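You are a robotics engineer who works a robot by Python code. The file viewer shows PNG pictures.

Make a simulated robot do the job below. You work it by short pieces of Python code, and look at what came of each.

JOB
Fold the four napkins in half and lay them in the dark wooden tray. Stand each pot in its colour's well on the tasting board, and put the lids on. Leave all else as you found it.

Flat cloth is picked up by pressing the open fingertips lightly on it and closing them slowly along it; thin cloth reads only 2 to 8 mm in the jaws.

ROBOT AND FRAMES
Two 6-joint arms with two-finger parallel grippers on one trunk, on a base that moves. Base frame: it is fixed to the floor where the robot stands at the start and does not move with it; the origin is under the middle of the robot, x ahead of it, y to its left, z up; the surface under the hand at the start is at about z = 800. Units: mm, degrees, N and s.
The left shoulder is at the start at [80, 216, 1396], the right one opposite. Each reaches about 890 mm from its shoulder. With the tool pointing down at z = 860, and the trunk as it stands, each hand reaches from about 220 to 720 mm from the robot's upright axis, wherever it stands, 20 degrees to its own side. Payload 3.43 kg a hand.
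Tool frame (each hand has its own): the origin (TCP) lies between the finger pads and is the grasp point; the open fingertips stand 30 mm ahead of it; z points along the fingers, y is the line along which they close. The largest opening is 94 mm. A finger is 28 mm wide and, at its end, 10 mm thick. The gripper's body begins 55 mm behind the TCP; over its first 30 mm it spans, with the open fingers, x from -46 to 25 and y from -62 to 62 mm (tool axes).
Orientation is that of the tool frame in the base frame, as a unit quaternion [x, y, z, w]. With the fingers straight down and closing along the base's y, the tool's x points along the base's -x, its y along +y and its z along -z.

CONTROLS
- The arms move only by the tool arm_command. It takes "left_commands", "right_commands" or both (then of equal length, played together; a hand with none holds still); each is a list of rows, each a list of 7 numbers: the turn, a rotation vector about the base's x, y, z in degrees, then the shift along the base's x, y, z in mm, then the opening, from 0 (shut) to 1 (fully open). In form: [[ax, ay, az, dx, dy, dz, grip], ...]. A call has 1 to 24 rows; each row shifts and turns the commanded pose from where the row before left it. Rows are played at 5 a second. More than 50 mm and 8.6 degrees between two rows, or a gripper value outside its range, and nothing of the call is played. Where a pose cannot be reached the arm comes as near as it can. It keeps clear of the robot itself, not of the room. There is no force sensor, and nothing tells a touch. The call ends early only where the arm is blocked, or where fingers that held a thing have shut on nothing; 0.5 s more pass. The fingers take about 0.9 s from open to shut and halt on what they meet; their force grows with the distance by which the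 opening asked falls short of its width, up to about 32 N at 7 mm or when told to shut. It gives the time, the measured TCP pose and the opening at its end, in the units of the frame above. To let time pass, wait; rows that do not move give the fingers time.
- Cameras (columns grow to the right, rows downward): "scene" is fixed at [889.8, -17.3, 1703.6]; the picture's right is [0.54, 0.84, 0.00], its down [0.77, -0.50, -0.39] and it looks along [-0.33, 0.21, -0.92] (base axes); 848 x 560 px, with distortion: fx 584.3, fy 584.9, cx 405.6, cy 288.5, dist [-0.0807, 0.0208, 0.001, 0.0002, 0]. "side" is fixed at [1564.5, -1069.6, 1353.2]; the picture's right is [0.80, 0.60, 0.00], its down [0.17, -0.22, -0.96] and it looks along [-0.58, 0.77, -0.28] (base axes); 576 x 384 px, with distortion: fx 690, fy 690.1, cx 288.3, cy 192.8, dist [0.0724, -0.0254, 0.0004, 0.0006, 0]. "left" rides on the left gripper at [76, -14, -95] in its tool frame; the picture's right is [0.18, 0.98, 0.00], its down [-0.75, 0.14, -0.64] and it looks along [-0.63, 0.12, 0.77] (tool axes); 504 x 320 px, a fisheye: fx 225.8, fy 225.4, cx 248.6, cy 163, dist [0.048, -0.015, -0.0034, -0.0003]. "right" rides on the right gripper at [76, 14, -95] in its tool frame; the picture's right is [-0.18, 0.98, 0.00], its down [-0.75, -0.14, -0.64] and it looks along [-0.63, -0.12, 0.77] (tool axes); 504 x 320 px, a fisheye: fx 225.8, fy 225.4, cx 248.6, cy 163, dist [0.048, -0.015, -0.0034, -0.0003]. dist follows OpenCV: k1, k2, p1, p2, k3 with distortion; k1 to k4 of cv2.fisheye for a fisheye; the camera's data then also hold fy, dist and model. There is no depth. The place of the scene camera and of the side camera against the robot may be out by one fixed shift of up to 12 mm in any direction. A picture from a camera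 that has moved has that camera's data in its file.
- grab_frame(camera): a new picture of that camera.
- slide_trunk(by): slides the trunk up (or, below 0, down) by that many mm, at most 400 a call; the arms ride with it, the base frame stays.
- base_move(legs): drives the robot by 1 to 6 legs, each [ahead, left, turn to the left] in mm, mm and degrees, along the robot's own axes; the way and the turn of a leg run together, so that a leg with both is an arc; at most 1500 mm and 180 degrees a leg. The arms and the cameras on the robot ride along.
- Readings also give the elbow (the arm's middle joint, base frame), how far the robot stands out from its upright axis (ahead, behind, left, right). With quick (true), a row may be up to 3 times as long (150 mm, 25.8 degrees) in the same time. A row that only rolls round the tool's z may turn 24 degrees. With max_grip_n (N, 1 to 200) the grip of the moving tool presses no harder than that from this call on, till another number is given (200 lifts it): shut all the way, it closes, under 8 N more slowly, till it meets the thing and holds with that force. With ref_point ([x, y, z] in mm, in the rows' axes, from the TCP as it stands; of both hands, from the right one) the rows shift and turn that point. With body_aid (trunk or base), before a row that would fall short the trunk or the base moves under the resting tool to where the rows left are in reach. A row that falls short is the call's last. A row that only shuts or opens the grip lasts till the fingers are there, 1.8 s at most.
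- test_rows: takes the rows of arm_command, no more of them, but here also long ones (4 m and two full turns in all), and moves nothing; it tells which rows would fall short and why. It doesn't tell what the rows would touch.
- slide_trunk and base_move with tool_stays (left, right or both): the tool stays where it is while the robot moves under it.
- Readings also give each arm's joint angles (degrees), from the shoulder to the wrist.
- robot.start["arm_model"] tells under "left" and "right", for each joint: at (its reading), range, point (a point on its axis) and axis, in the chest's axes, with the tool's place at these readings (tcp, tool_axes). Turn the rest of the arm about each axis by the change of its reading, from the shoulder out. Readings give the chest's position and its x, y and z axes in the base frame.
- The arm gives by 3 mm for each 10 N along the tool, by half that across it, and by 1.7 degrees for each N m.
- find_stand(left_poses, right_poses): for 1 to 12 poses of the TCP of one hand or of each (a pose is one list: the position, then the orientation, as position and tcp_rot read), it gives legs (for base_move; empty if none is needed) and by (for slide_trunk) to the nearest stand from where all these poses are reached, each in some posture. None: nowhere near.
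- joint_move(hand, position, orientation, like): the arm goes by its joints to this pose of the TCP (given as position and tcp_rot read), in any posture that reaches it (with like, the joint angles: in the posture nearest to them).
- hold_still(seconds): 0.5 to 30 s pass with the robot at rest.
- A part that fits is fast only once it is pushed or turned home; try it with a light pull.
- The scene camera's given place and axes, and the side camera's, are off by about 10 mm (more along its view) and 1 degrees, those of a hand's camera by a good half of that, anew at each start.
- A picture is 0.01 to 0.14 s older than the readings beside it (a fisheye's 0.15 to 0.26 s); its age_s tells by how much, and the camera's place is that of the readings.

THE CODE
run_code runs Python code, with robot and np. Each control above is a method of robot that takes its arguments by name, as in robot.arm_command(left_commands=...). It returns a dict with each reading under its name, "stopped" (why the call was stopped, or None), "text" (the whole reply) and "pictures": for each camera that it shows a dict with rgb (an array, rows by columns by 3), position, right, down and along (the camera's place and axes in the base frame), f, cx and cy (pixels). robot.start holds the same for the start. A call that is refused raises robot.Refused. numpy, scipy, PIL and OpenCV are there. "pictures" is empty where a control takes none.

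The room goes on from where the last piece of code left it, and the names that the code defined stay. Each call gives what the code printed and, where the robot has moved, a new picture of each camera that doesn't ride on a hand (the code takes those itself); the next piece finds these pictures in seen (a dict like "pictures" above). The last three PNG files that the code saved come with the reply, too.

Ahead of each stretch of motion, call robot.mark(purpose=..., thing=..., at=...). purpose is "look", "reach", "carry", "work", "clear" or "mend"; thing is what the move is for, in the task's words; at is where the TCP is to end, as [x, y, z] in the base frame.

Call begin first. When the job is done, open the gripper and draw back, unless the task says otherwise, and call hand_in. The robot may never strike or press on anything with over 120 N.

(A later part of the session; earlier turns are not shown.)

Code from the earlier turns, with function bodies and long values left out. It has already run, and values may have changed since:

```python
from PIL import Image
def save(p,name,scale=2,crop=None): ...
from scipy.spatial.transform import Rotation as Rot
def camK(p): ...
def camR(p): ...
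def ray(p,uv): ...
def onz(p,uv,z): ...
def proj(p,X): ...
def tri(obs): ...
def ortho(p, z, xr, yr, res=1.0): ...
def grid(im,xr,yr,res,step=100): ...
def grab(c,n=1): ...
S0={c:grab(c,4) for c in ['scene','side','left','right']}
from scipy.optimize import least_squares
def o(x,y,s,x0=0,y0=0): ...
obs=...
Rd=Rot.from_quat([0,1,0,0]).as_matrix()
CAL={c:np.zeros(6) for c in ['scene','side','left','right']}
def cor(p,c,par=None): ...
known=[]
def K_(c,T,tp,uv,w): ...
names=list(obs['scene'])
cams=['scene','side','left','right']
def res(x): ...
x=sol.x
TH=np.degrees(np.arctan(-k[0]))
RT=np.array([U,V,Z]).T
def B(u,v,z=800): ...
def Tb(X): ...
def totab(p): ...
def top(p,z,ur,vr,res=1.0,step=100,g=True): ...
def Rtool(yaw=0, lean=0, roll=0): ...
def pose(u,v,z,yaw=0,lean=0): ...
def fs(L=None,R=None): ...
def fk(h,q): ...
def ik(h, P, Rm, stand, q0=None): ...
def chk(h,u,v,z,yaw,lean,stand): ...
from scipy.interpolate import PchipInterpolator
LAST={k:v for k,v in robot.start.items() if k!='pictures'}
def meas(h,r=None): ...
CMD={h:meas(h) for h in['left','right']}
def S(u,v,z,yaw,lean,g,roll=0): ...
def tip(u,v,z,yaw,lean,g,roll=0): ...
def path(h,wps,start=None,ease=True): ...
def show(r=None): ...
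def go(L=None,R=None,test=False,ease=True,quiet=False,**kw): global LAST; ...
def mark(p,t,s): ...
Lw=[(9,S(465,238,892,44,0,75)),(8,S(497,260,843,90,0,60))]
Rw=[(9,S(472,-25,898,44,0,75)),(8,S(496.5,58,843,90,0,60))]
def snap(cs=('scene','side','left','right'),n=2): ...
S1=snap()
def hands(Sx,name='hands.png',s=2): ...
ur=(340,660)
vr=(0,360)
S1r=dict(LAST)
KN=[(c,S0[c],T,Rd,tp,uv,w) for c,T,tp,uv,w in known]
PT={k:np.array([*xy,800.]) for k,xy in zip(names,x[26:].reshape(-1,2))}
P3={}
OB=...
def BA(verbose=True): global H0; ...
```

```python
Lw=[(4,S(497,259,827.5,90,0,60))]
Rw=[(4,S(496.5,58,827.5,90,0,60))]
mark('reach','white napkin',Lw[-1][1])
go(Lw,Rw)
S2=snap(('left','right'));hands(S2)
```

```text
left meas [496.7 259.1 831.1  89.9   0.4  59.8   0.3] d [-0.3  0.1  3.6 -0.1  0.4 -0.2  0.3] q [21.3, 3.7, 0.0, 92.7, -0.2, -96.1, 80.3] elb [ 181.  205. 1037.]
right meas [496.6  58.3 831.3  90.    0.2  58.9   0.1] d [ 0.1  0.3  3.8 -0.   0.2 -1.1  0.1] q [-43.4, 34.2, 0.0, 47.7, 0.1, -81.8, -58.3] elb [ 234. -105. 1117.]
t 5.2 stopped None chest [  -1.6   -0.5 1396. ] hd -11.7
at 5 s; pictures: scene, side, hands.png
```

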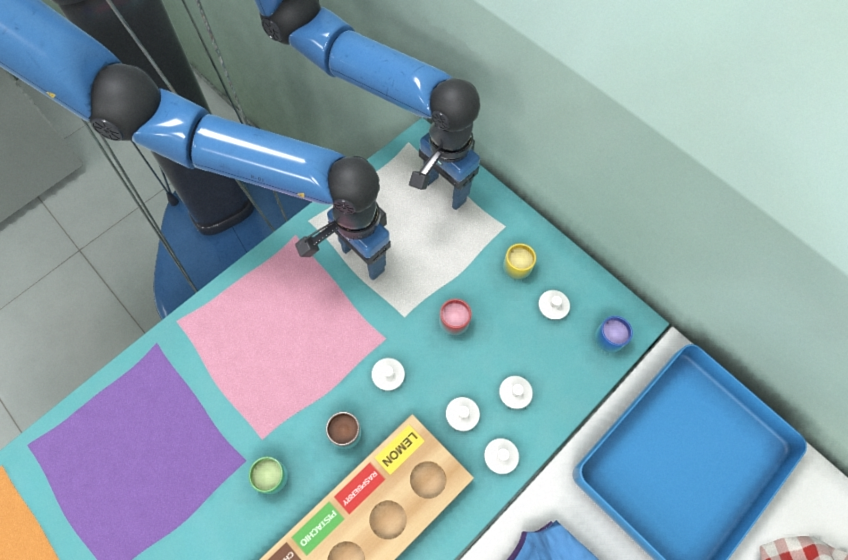

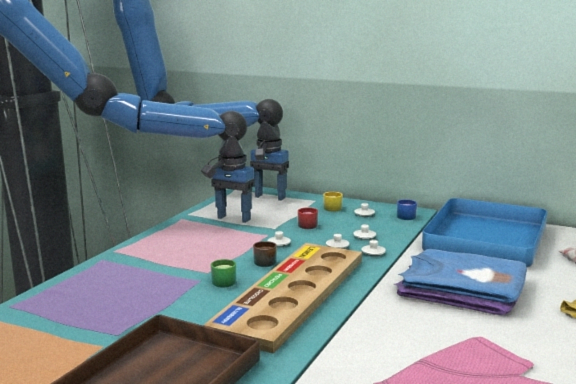

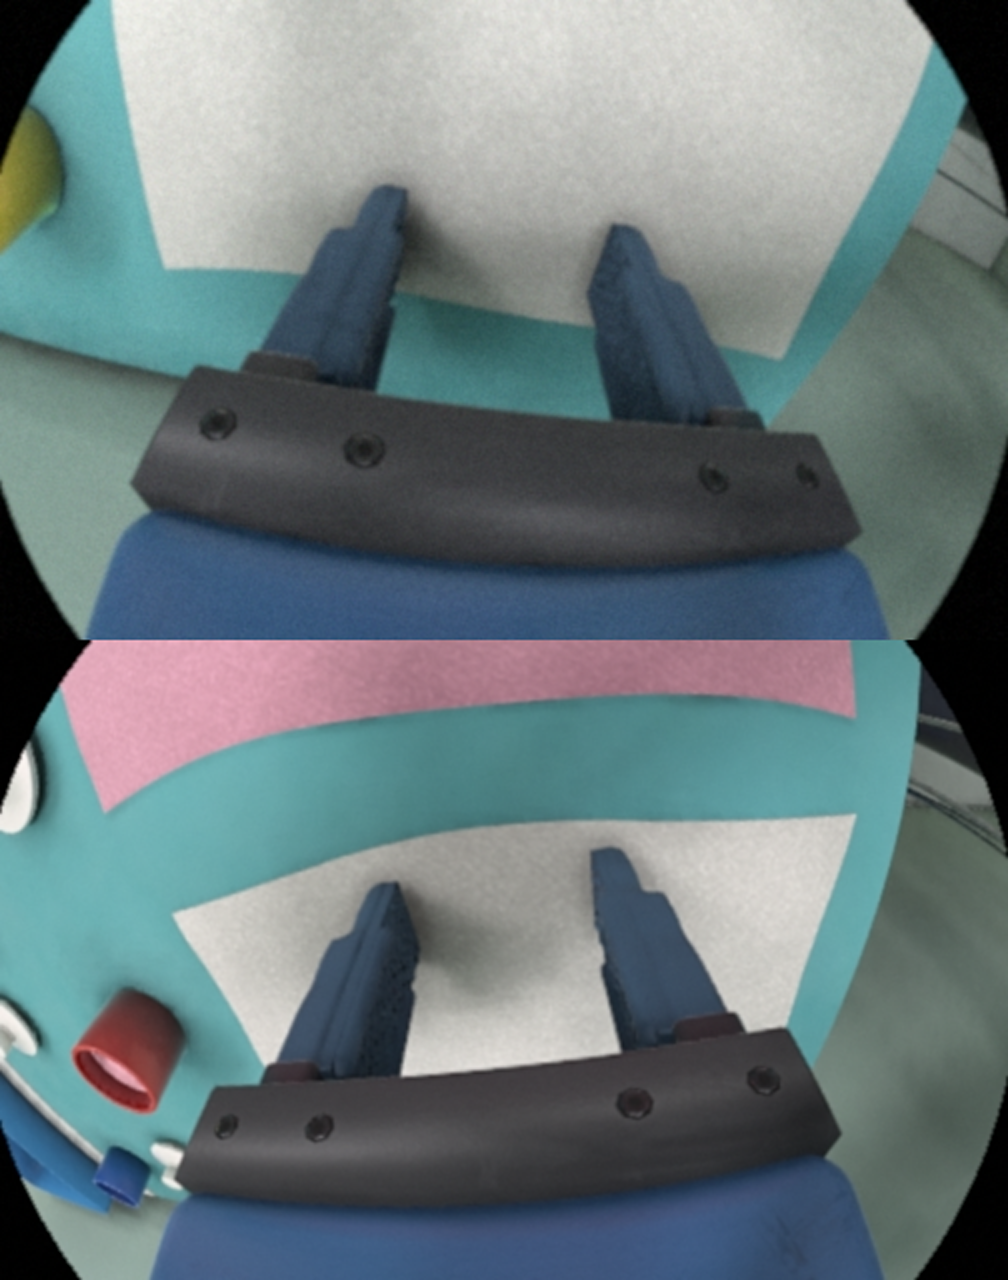

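```python
Lw=[(1,S(497,259,829.3,90,0,55)),(7,S(497,259,829.3,90,0,13)),(1,S(497,259,829.3,90,0,0)),(2,S(497,259,829.3,90,0,0))]
Rw=[(1,S(496.5,58,829.3,90,0,55)),(7,S(496.5,58,829.3,90,0,13)),(1,S(496.5,58,829.3,90,0,0)),(2,S(496.5,58,829.3,90,0,0))]
mark('work','white napkin',Lw[-1][1])
go(Lw,Rw)
S2=snap();hands(S2)
save(S2['scene'],'a.png',4,(290,110,540,340))
```

```text
left meas [497.3 258.9 831.2  90.2   0.1   1.9  -0.2] d [ 0.3 -0.1  1.9  0.2  0.1  1.9 -0.2] q [21.5, 3.8, 0.0, 92.8, 0.2, -96.5, 80.4] elb [ 182.  205. 1037.]
right meas [496.   58.8 831.4  90.    0.3   2.9   0.1] d [-0.5  0.8  2.1 -0.   0.3  2.9  0.1] q [-43.5, 33.8, 0.0, 48.5, -0.1, -82.1, -58.1] elb [ 232. -105. 1115.]
t 13.5 stopped None chest [  -0.5   -0.1 1395.7] hd -11.7
at 14 s; pictures: scene, side, hands.png, a.png
```

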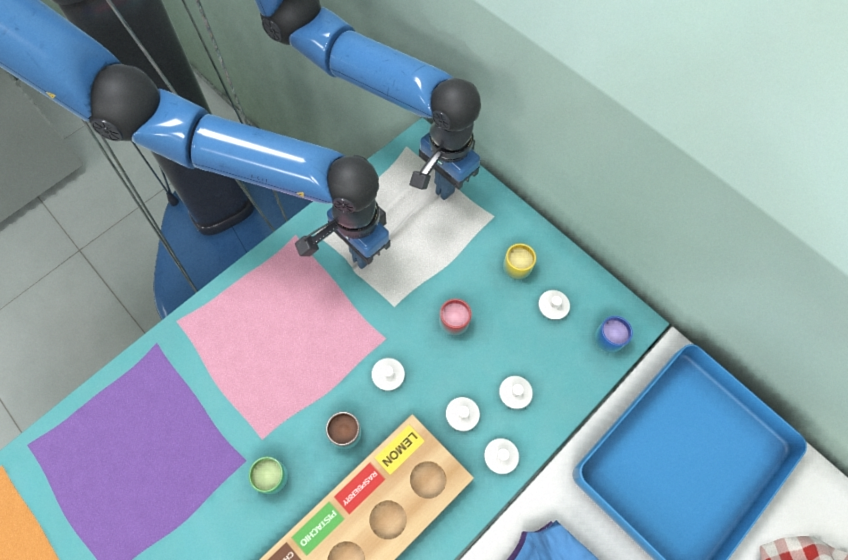

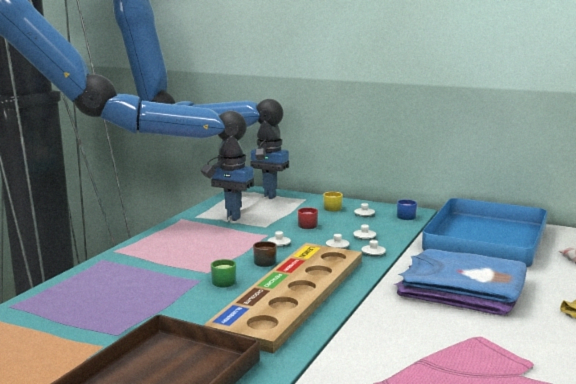

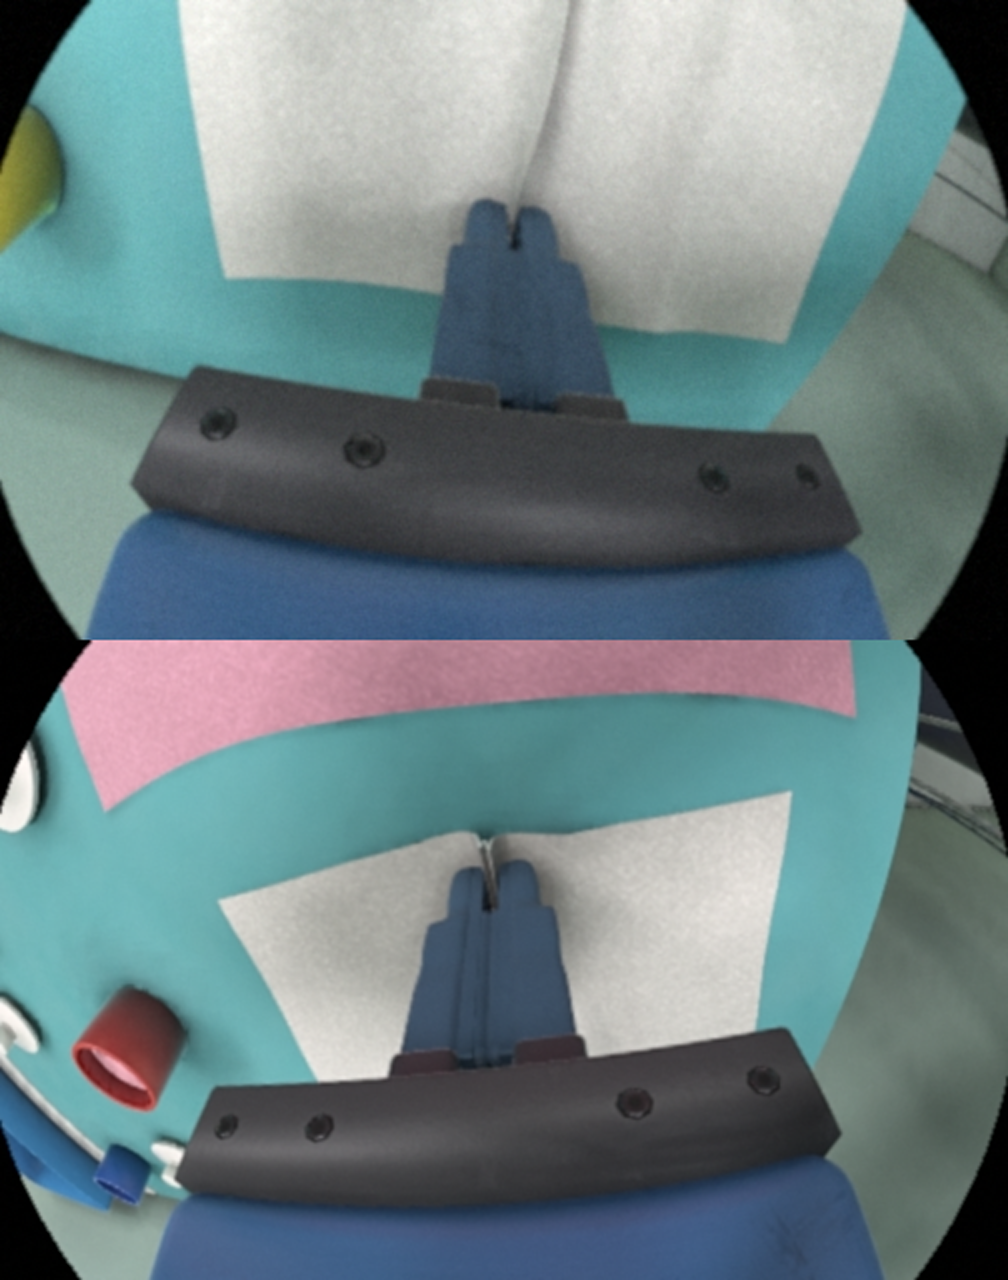

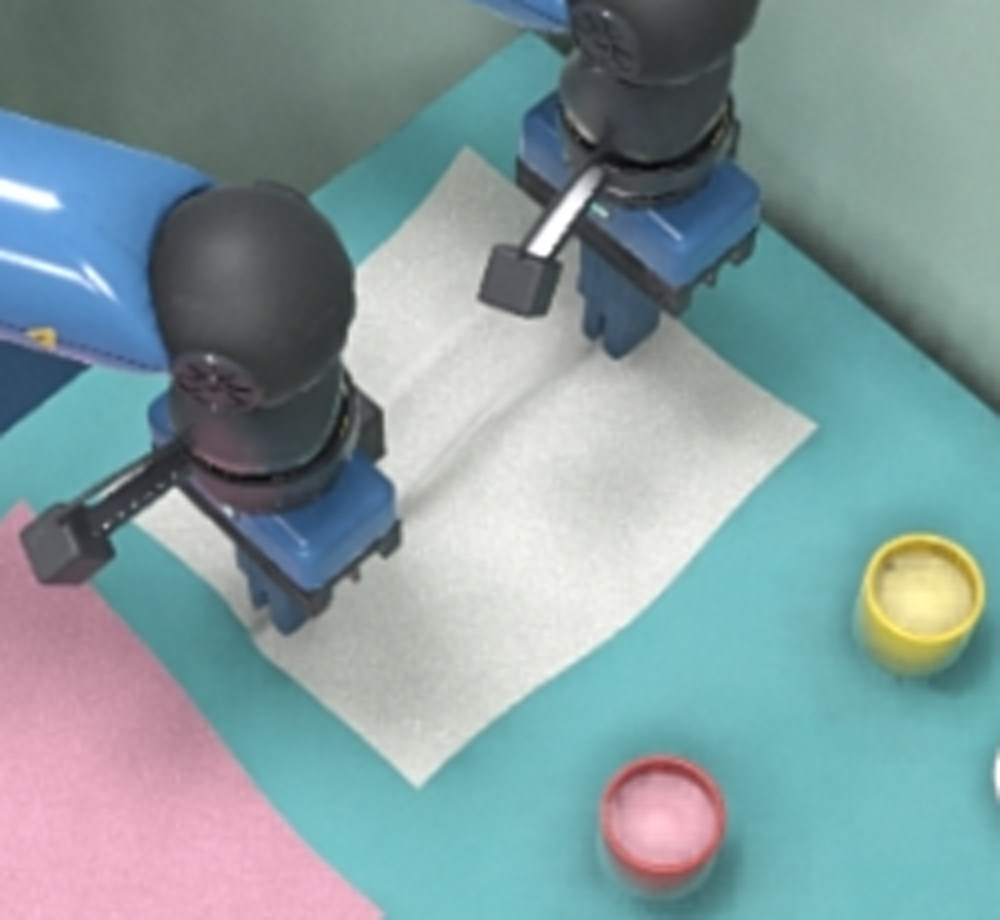

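```python
for k,c,uv in [('wFL','left',o(226,277,2)),('wNL','left',o(783,343,2)),('wFR','right',o(219,261,2)),('wNR','right',o(792,152,2)),('wNL','scene',o(468,147,4,290,110)),('wFL','scene',o(818,426,4,290,110)),('wFR','scene',o(420,788,4,290,110))]:
    print(k,c,Tb(onz(cor(S2[c],c),uv,799.5)).round(1),Tb(PT[k]).round(1))
Image.fromarray(np.hstack([top(cor(S2[c],c),799.5,ur,vr,.7,50) for c in ['left','right','scene']])).save('a.png')
```

```text
wFL left [[592.1 287.  799.5]] [621.5 286.6 799.1]
wNL left [[377.2 279.1 799.5]] [370.7 289.5 799.1]
wFR right [[595.9  39.  799.5]] [620.9  38.3 799.1]
wNR right [[400.3  32.3 799.5]] [371.2  40.9 799.1]
wNL scene [[376.3 279.4 799.5]] [370.7 289.5 799.1]
wFL scene [[593.7 287.7 799.5]] [621.5 286.6 799.1]
wFR scene [[596.7  39.5 799.5]] [620.9  38.3 799.1]
at 14 s; pictures: a.png
```

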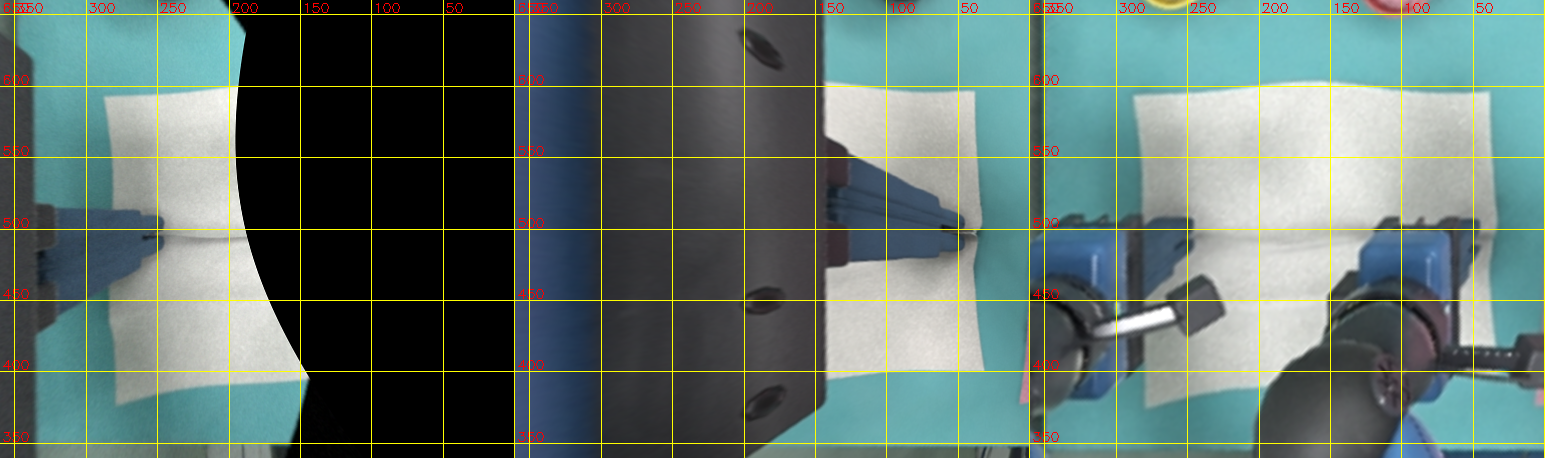

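```python
Lw=[(2,S(496,259,833,90,0,20)),(4,S(486,257,836,90,0,66))]
mark('mend','white napkin',Lw[-1][1])
go(Lw)
S2=snap();hands(S2)
Image.fromarray(np.hstack([top(cor(S2[c],c),799.5,ur,vr,.7,50) for c in ['left','right','scene']])).save('a.png')
```

```text
left meas [485.5 257.1 836.1  90.1  -0.1  66.2   0.1] d [-0.5  0.1  0.1  0.1 -0.1  0.2  0.1] q [21.3, 2.0, 0.0, 95.8, -0.1, -97.8, 80.5] elb [ 171.  204. 1035.]
right meas [496.1  58.7 831.3  90.    0.3   2.9  -0. ] d [-0.4  0.7  2.  -0.   0.3  2.9 -0. ] q [-43.5, 33.8, 0.0, 48.6, -0.1, -82.1, -58.1] elb [ 232. -105. 1115.]
t 15.0 stopped None chest [  -0.3    0.1 1395.7] hd -11.7
at 15 s; pictures: scene, side, hands.png, a.png
```

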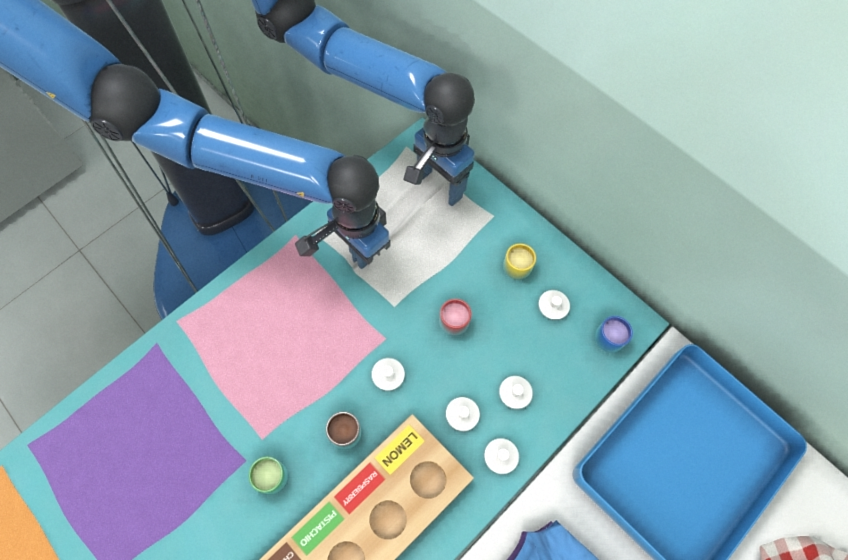

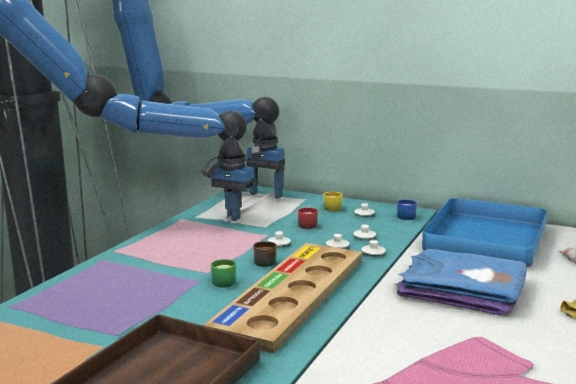

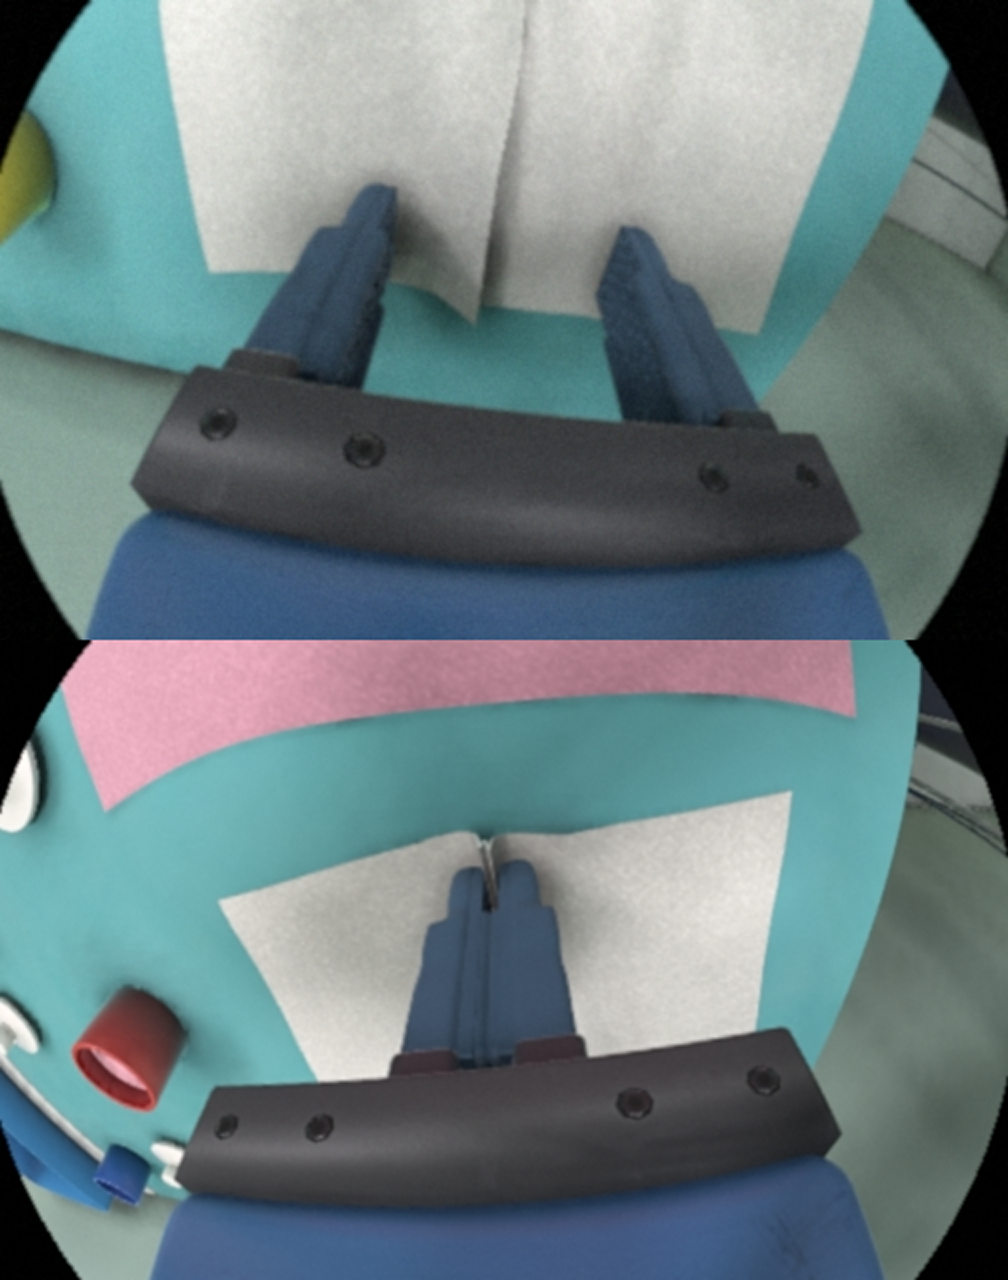

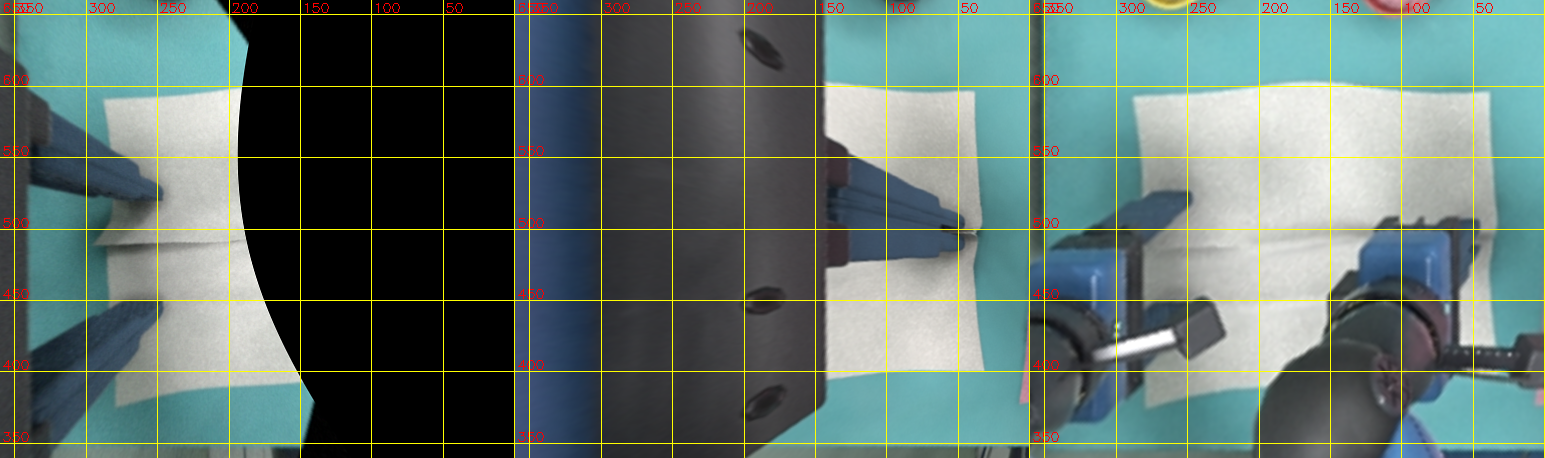

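```python
Lw=[(2,S(487.3,257,833,90,0,44)),(2,S(487.3,257,827.8,90,0,44)),(1,S(487.3,257,827.6,90,0,44)),(6,S(487.3,257,828.4,90,0,13)),(1,S(487.3,257,828.6,90,0,0)),(1,S(487.3,257,828.6,90,0,0))]
mark('mend','white napkin',Lw[-1][1])
go(Lw)
S2=snap()
Image.fromarray(np.hstack([top(cor(S2[c],c),799.5,ur,vr,.7,50) for c in ['left','right','scene']])).save('a.png')
```

```text
left meas [487.5 256.7 831.   90.1   0.3   4.2   0.1] d [ 0.2 -0.3  2.4  0.1  0.3  4.2  0.1] q [21.3, 2.1, 0.0, 94.7, 0.0, -96.5, 80.6] elb [ 172.  203. 1035.]
right meas [496.   58.7 831.4  90.    0.3   2.9   0.1] d [-0.5  0.7  2.1 -0.   0.3  2.9  0.1] q [-43.5, 33.8, 0.0, 48.5, -0.1, -82.0, -58.1] elb [ 232. -105. 1115.]
t 24.0 stopped None chest [  -0.6   -0.4 1395.7] hd -11.7
at 24 s; pictures: scene, side, a.png
```

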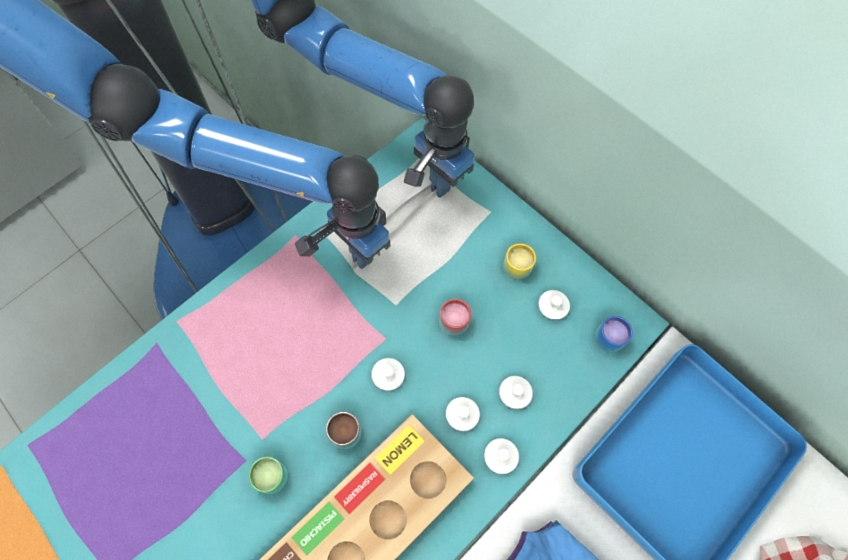

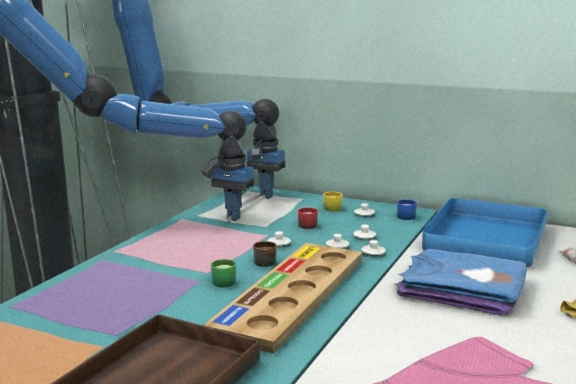

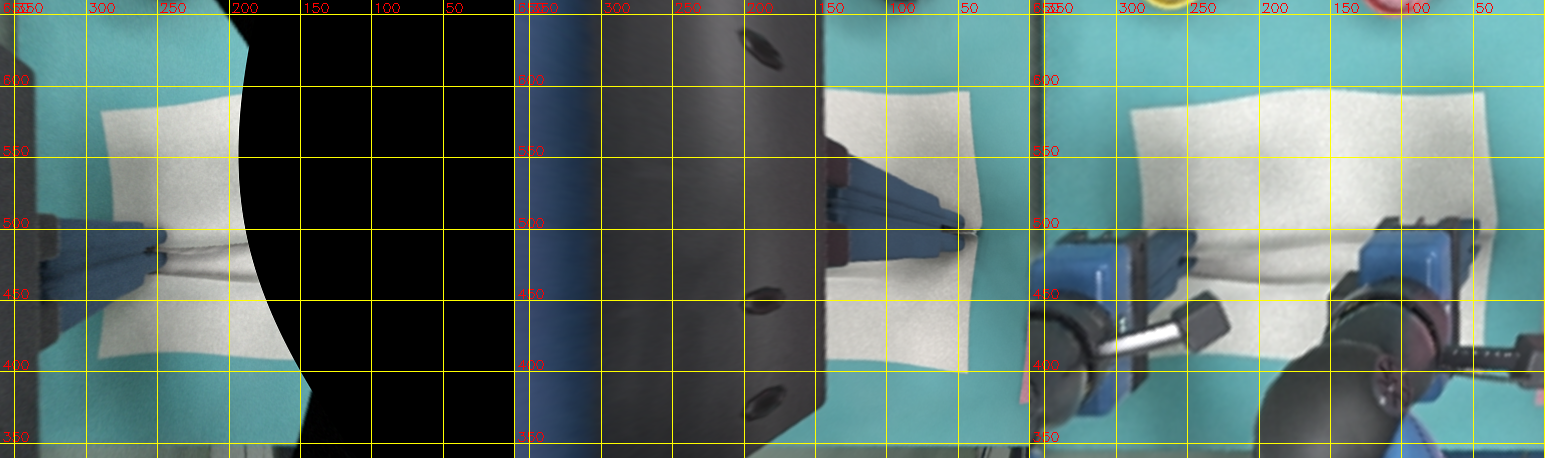

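```python
S2=snap(n=5)
save(S2['left'],'a.png',5,(130,0,400,220))
save(S2['scene'],'b.png',7,(320,140,500,310))
```

```text
at 24 s; pictures: a.png, b.png
```

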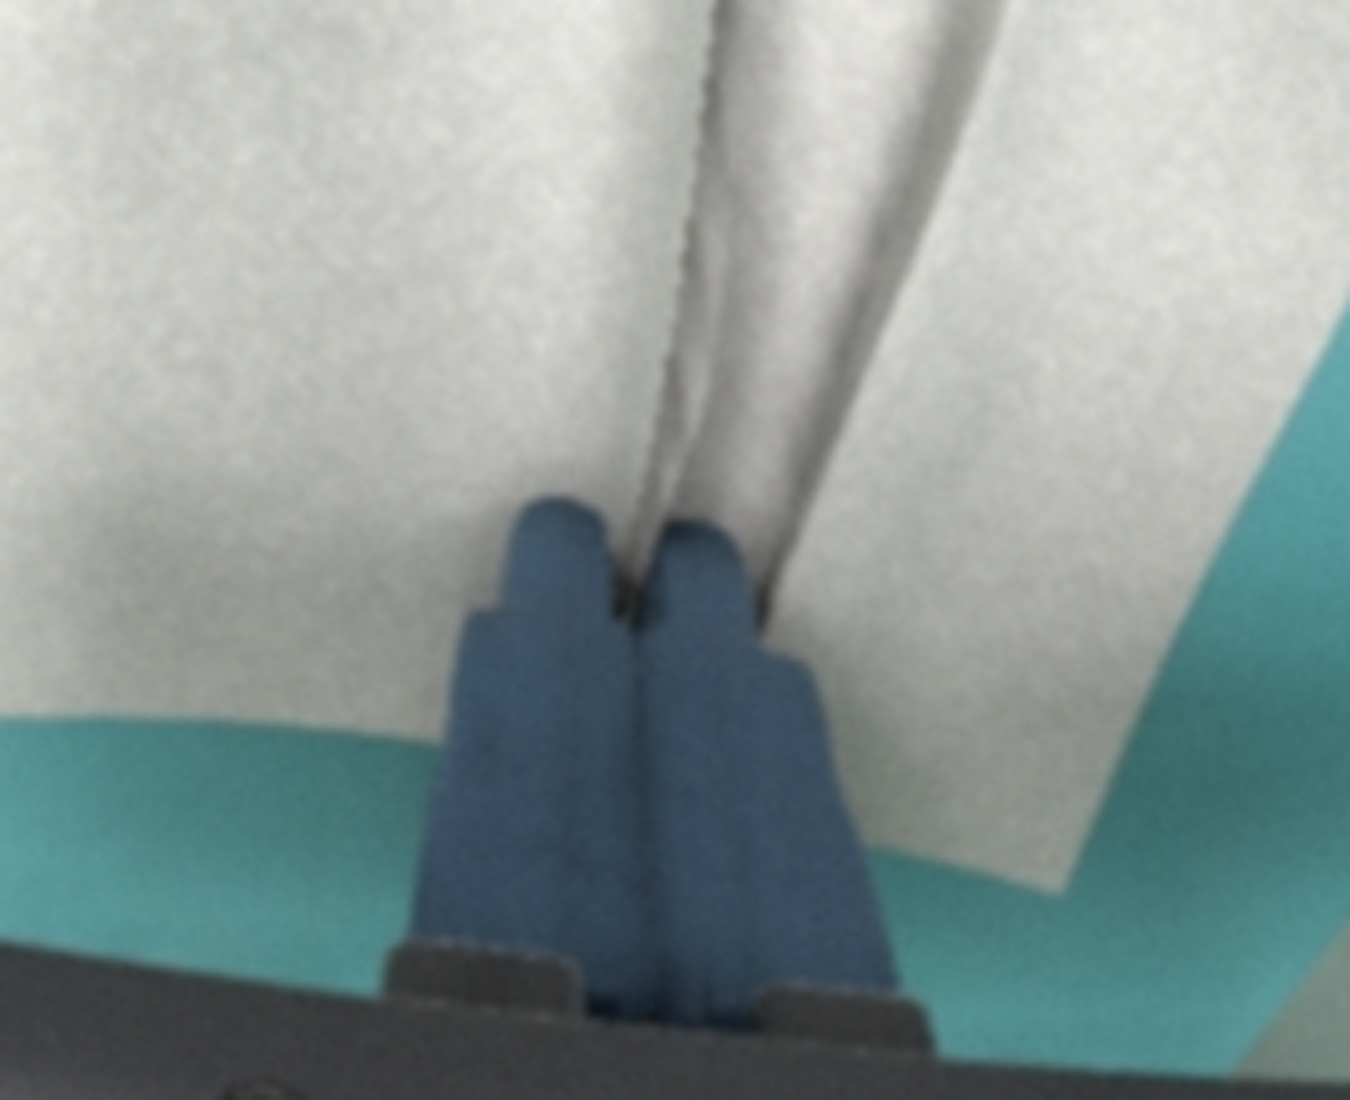

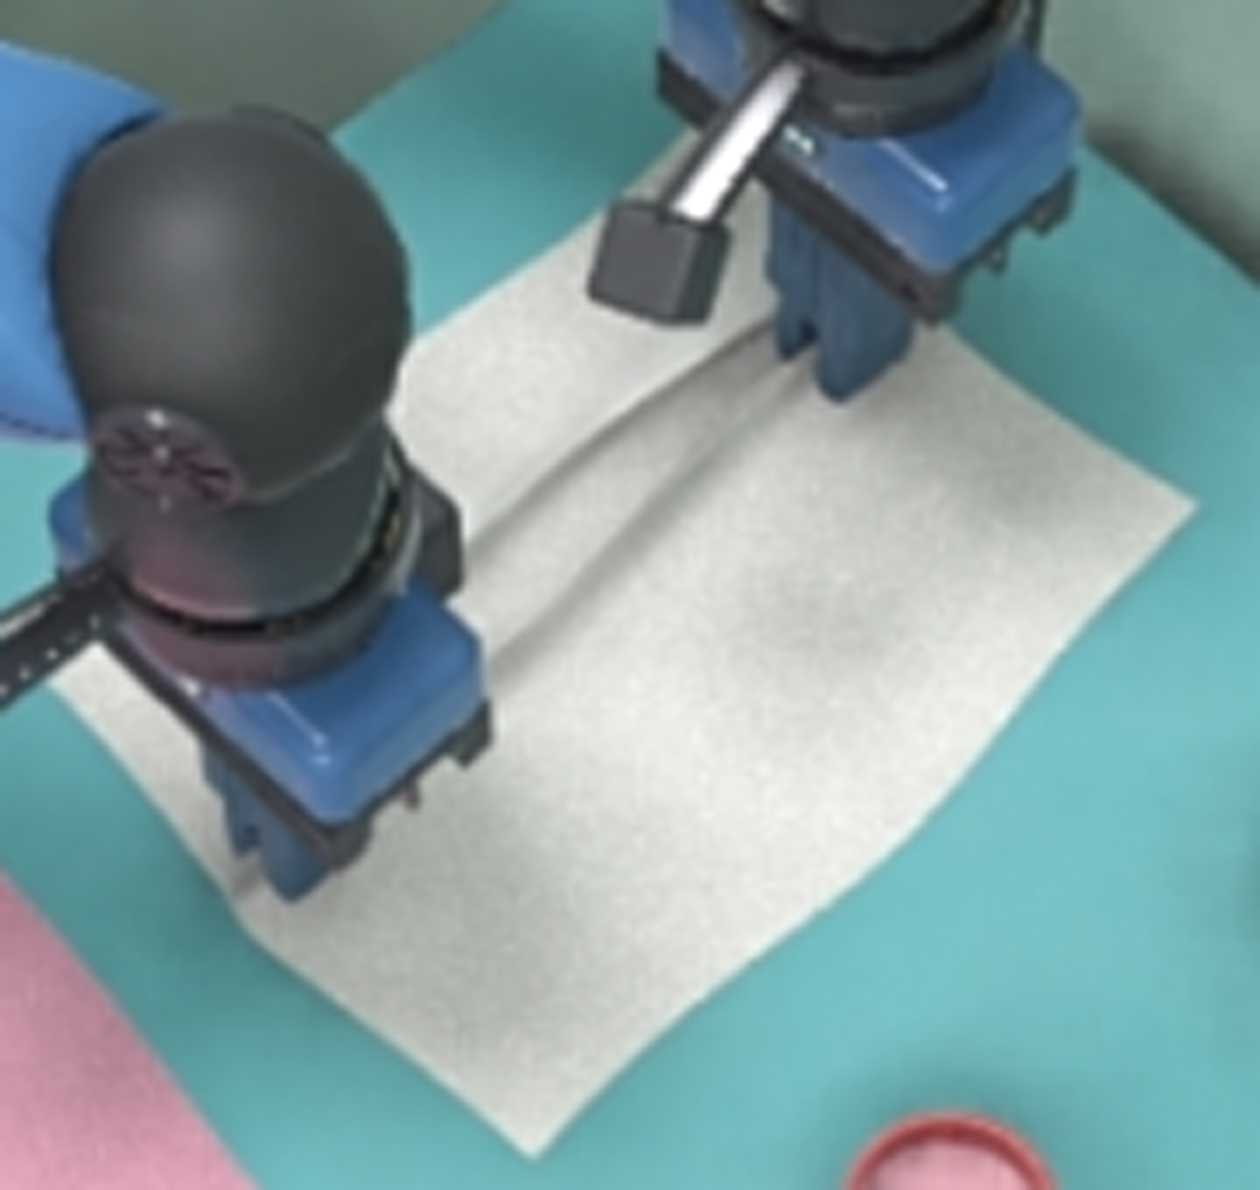

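```python
save(S0['side'],'a.png',6,(40,290,290,384))
save(S0['right'],'b.png',10,(0,150,130,310))
im=np.hstack([top(cor(S0['side'],'side'),833,(600,920),(-860,-440),.6,50),top(cor(S0['right'],'right'),833,(600,920),(-860,-440),.6,50)])
Image.fromarray(np.clip(im.astype(float)*1.4,0,255).astype(np.uint8)).save('c.png')
```

```text
at 24 s; pictures: a.png, b.png, c.png
```

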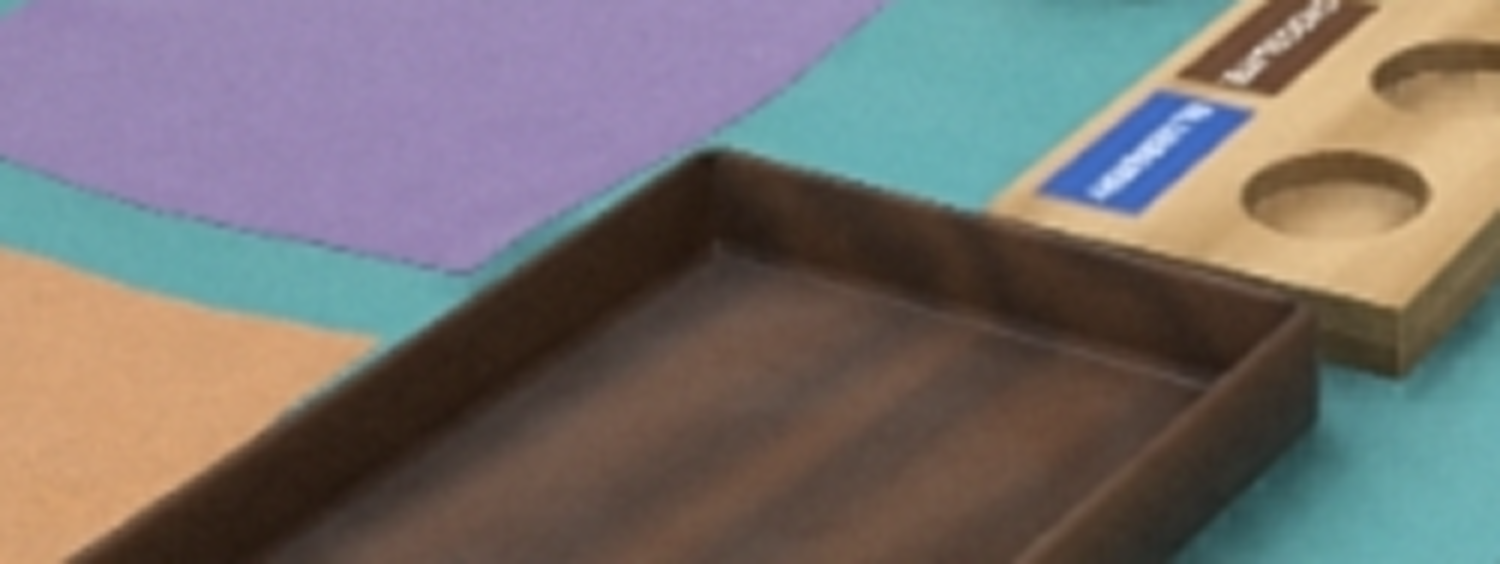

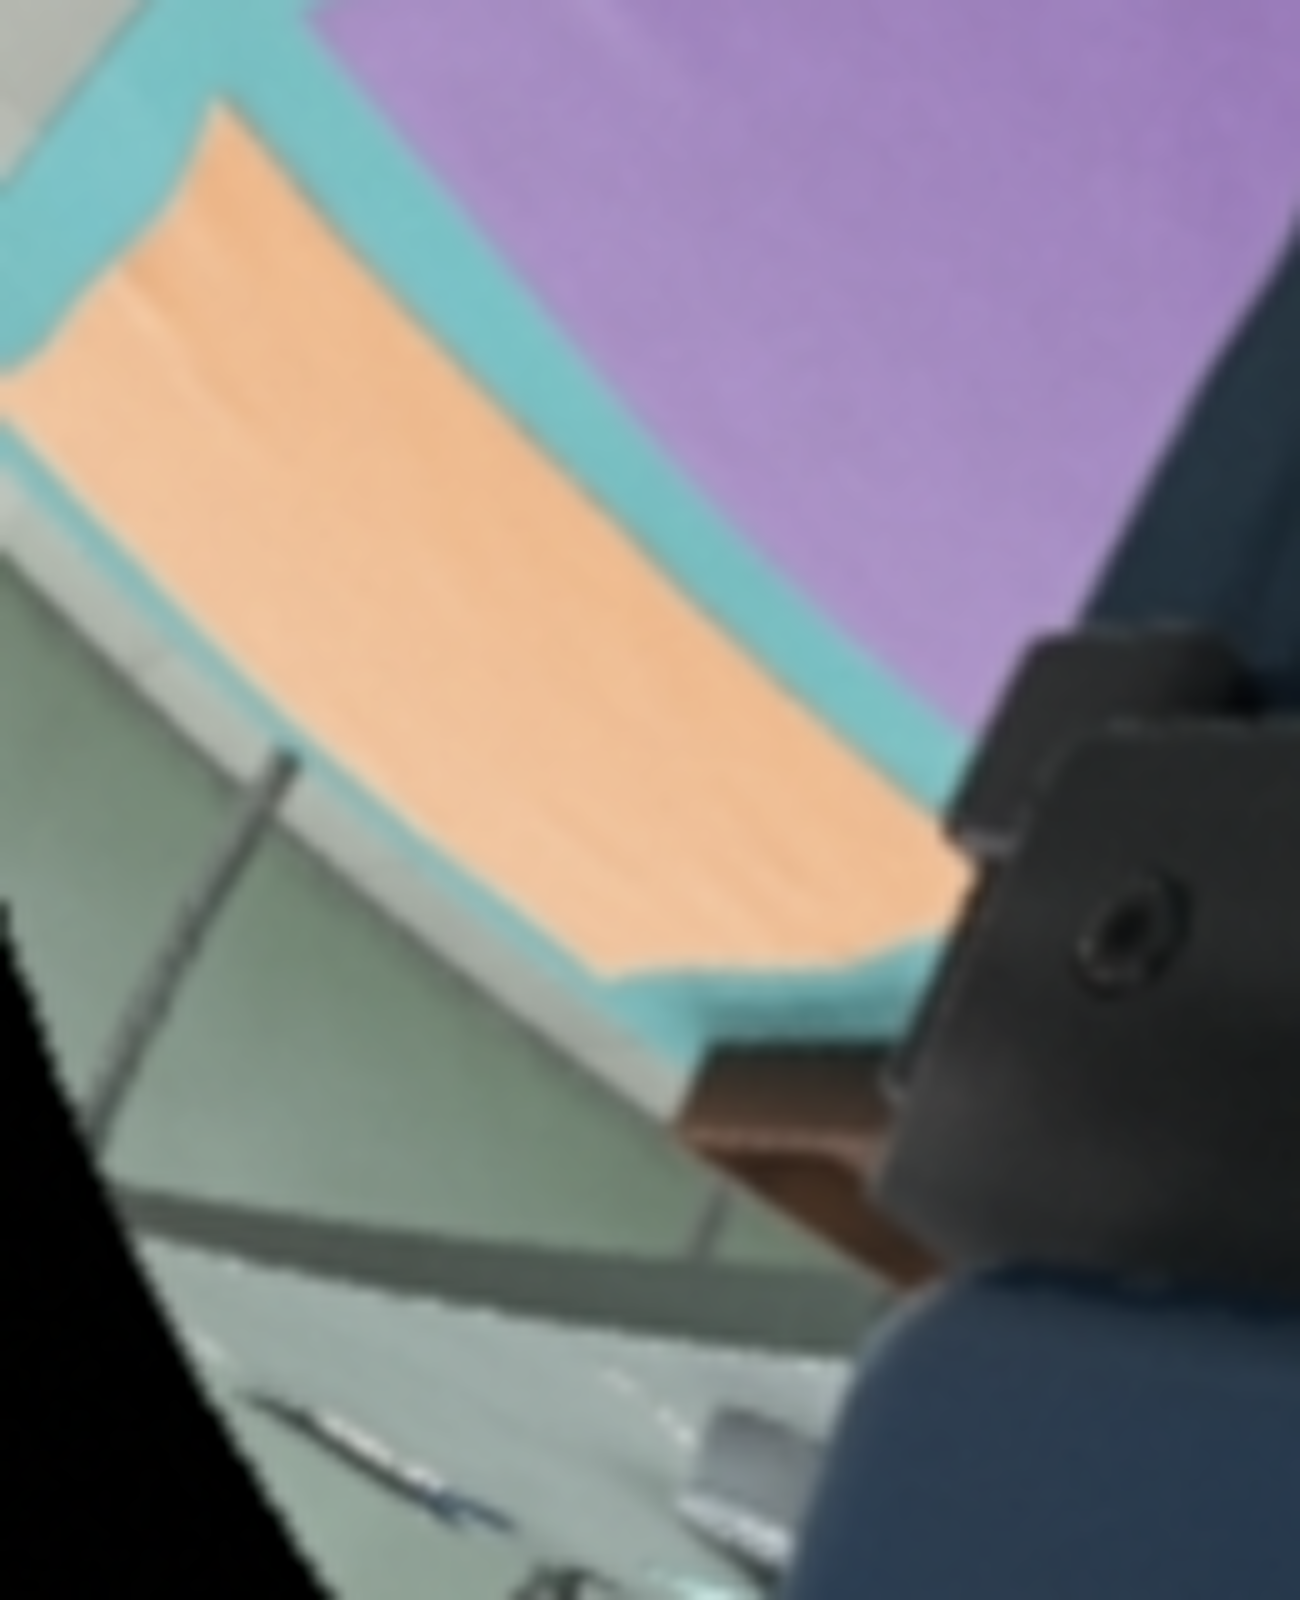

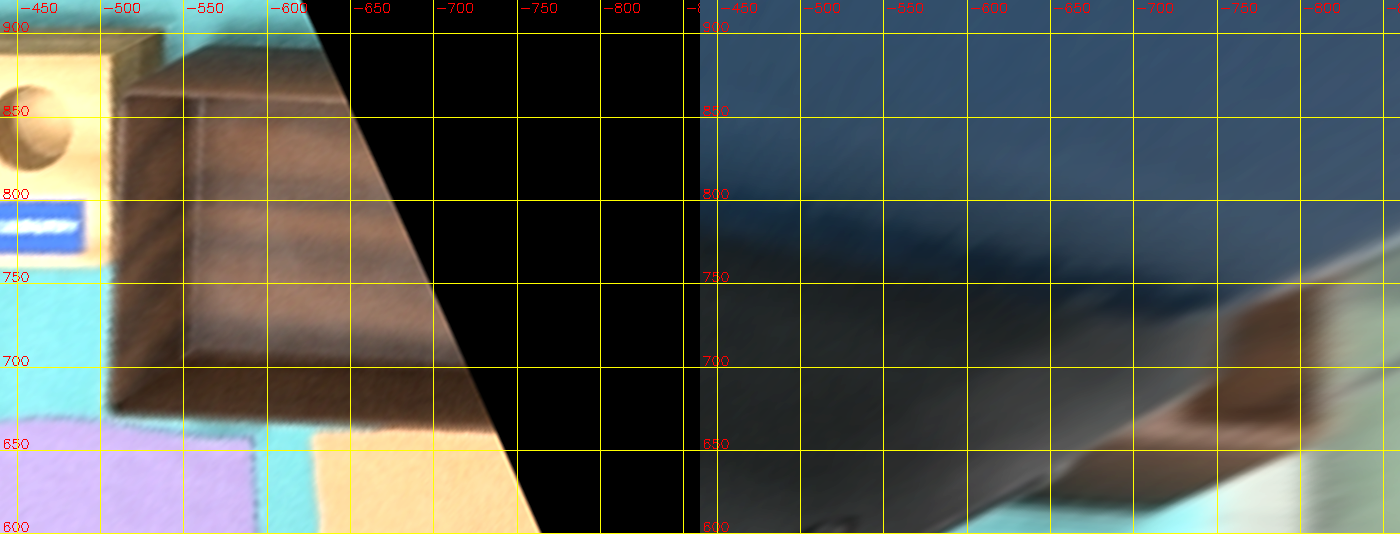

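```python
C0={c:cor(S0[c],c) for c in cams}
print('floor thing',Tb(onz(C0['scene'],[(83,166),(0,225),(30,75)],0)).round(0))
def toS(P,R,g):
    M=RT.T@(R*Rot.from_quat([0,1,0,0]).inv()).as_matrix(); a=Rot.from_matrix(M).as_euler('XYZ',degrees=True)
    return np.array([*P,a[2],-a[1],g,a[0]])
def nap(u,v,z,psi,lean,d,g=0):
    R=Rot.from_euler('z',psi,degrees=True)*Rtool(90,lean); off=Tb(R.apply([0,0,30.]))
    e=np.array([-np.sin(np.radians(psi)),np.cos(np.radians(psi)),0]); c=np.array([u,v,z],float)
    return toS(c+e*d/2-off,R,g),toS(c-e*d/2-off,R,g)
def two(w): return [(n,s[0]) for n,s in w],[(n,s[1]) for n,s in w]
def chk2(ss,stand):
    for h,s in zip(['left','right'],ss):
        q,e,el=ik(h,B(*s[:3]),Rtool(s[3],s[4],s[6]).as_matrix(),stand); print(h,s.round(0),q.round(0),'err',round(e,1),'elbow',el.round(0))
st=(160,-520,0,1396)
for ss in [nap(855,-667,915,-2.6,25,200),nap(730,-662,812,-2.6,30,200),nap(496,-706,801,0,0,200),nap(496,-415,801,0,0,200),nap(496,-706,950,0,20,200),nap(496,-415,950,0,20,200)]: chk2(ss,st)
d=200
w=[(5,nap(492,157,880,1,4,d)),(4,nap(490,135,945,-1,14,d)),(10,nap(470,-130,958,-11.7,22,d))]
go(*two(w),test=True)
```

```text
floor thing [[ -795.  -189.     0.]
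 [ -792.  -530.    -0.]
 [-1331.  -120.     0.]]
left [ 847. -567.  942.   87.   25.    0.   -1.] [-26.  40.   0.  54. -10. -71. 115.] err 0.0 elbow [ 474. -421. 1143.]
right [ 838. -766.  942.   87.   25.    0.   -1.] [  3.  27.   0.  77.   0. -79. -90.] err 0.0 elbow [ 434. -746. 1088.]
left [ 720. -561.  838.   87.   30.    0.   -2.] [-34.  16.   0.  73. -17. -64. 125.] err 0.0 elbow [ 354. -381. 1059.]
right [ 710. -761.  838.   87.   30.    0.   -2.] [  3.   2.   0.  91.   0. -63. -91.] err 0.0 elbow [ 289. -739. 1035.]
left [ 496. -606.  831.   90.   -0.    0.   -0.] [-50.   6.   0.  90.   0. -96. 140.] err 0.0 elbow [ 289. -362. 1040.]
right [ 496. -806.  831.   90.   -0.    0.   -0.] [  15.  -14.    0.  111.   -0.  -97. -105.] err 0.0 elbow [ 188. -721. 1036.]
left [ 496. -315.  831.   90.   -0.    0.   -0.] [ -2. -16.   0. 112.  -0. -96.  92.] err 0.0 elbow [ 177. -302. 1037.]
right [ 496. -515.  831.   90.   -0.    0.   -0.] [-41.  -3.   0. 100.  -0. -97. -49.] err 0.0 elbow [ 254. -724. 1032.]
left [ 486. -606.  978.   90.   20.    0.   -0.] [ -60.    3.    0.  118.  -18. -110.  142.] err 0.0 elbow [ 269. -355. 1037.]
right [ 486. -806.  978.   90.   20.    0.   -0.] [  22.  -23.    0.  142.    7. -101. -109.] err 0.0 elbow [ 142. -696. 1048.]
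left [ 486. -315.  978.   90.   20.    0.   -0.] [ -3. -25.   0. 144.  -1. -98.  93.] err 0.0 elbow [ 119. -297. 1052.]
right [ 486. -515.  978.   90.   20.    0.   -0.] [ -51.   -7.    0.  129.  -16. -109.  -46.] err 0.0 elbow [ 236. -740. 1032.]
left 19 rows max 37.7 3.0
right 19 rows max 37.5 3.0
every row is in reach
at 24 s; pictures: scene, side
```

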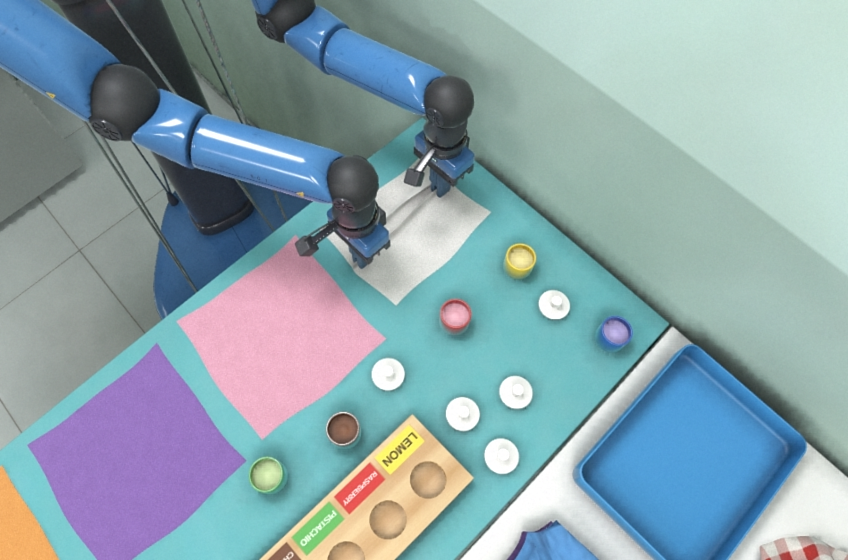

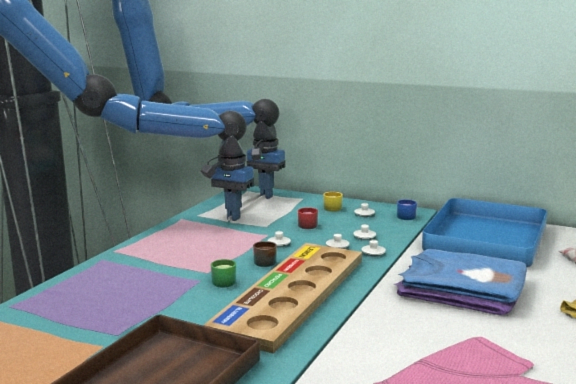

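```python
w=[(5,nap(492,157,880,1,4,d)),(4,nap(490,135,945,-1,14,d)),(14,nap(465,-243,962,-12.5,24,d))]
mark('work','white napkin',w[-1][1][1])
go(*two(w))
S3=snap(n=3);hands(S3)
save(S3['side'],'a.png',5,(40,80,300,340))
```

```text
left meas [ 474.1 -143.3  989.7   76.5   23.4    2.6   -5.6] d [-0.6 -0.6  0.3  0.1 -0.   2.6 -0.1] q [-38.1, 14.1, 0.0, 105.4, -14.4, -99.5, 122.6] elb [ 202.  100. 1053.]
right meas [ 431.3 -337.7  989.3   76.5   23.4    2.9   -5.3] d [-0.1  0.3 -0.1  0.2  0.   2.9  0.2] q [4.7, 0.8, 0.0, 122.4, 1.8, -99.2, -93.4] elb [  75. -239. 1034.]
t 29.1 stopped None chest [   0.3   -0.1 1395.7] hd -11.7
at 30 s; pictures: scene, side, hands.png, a.png
```

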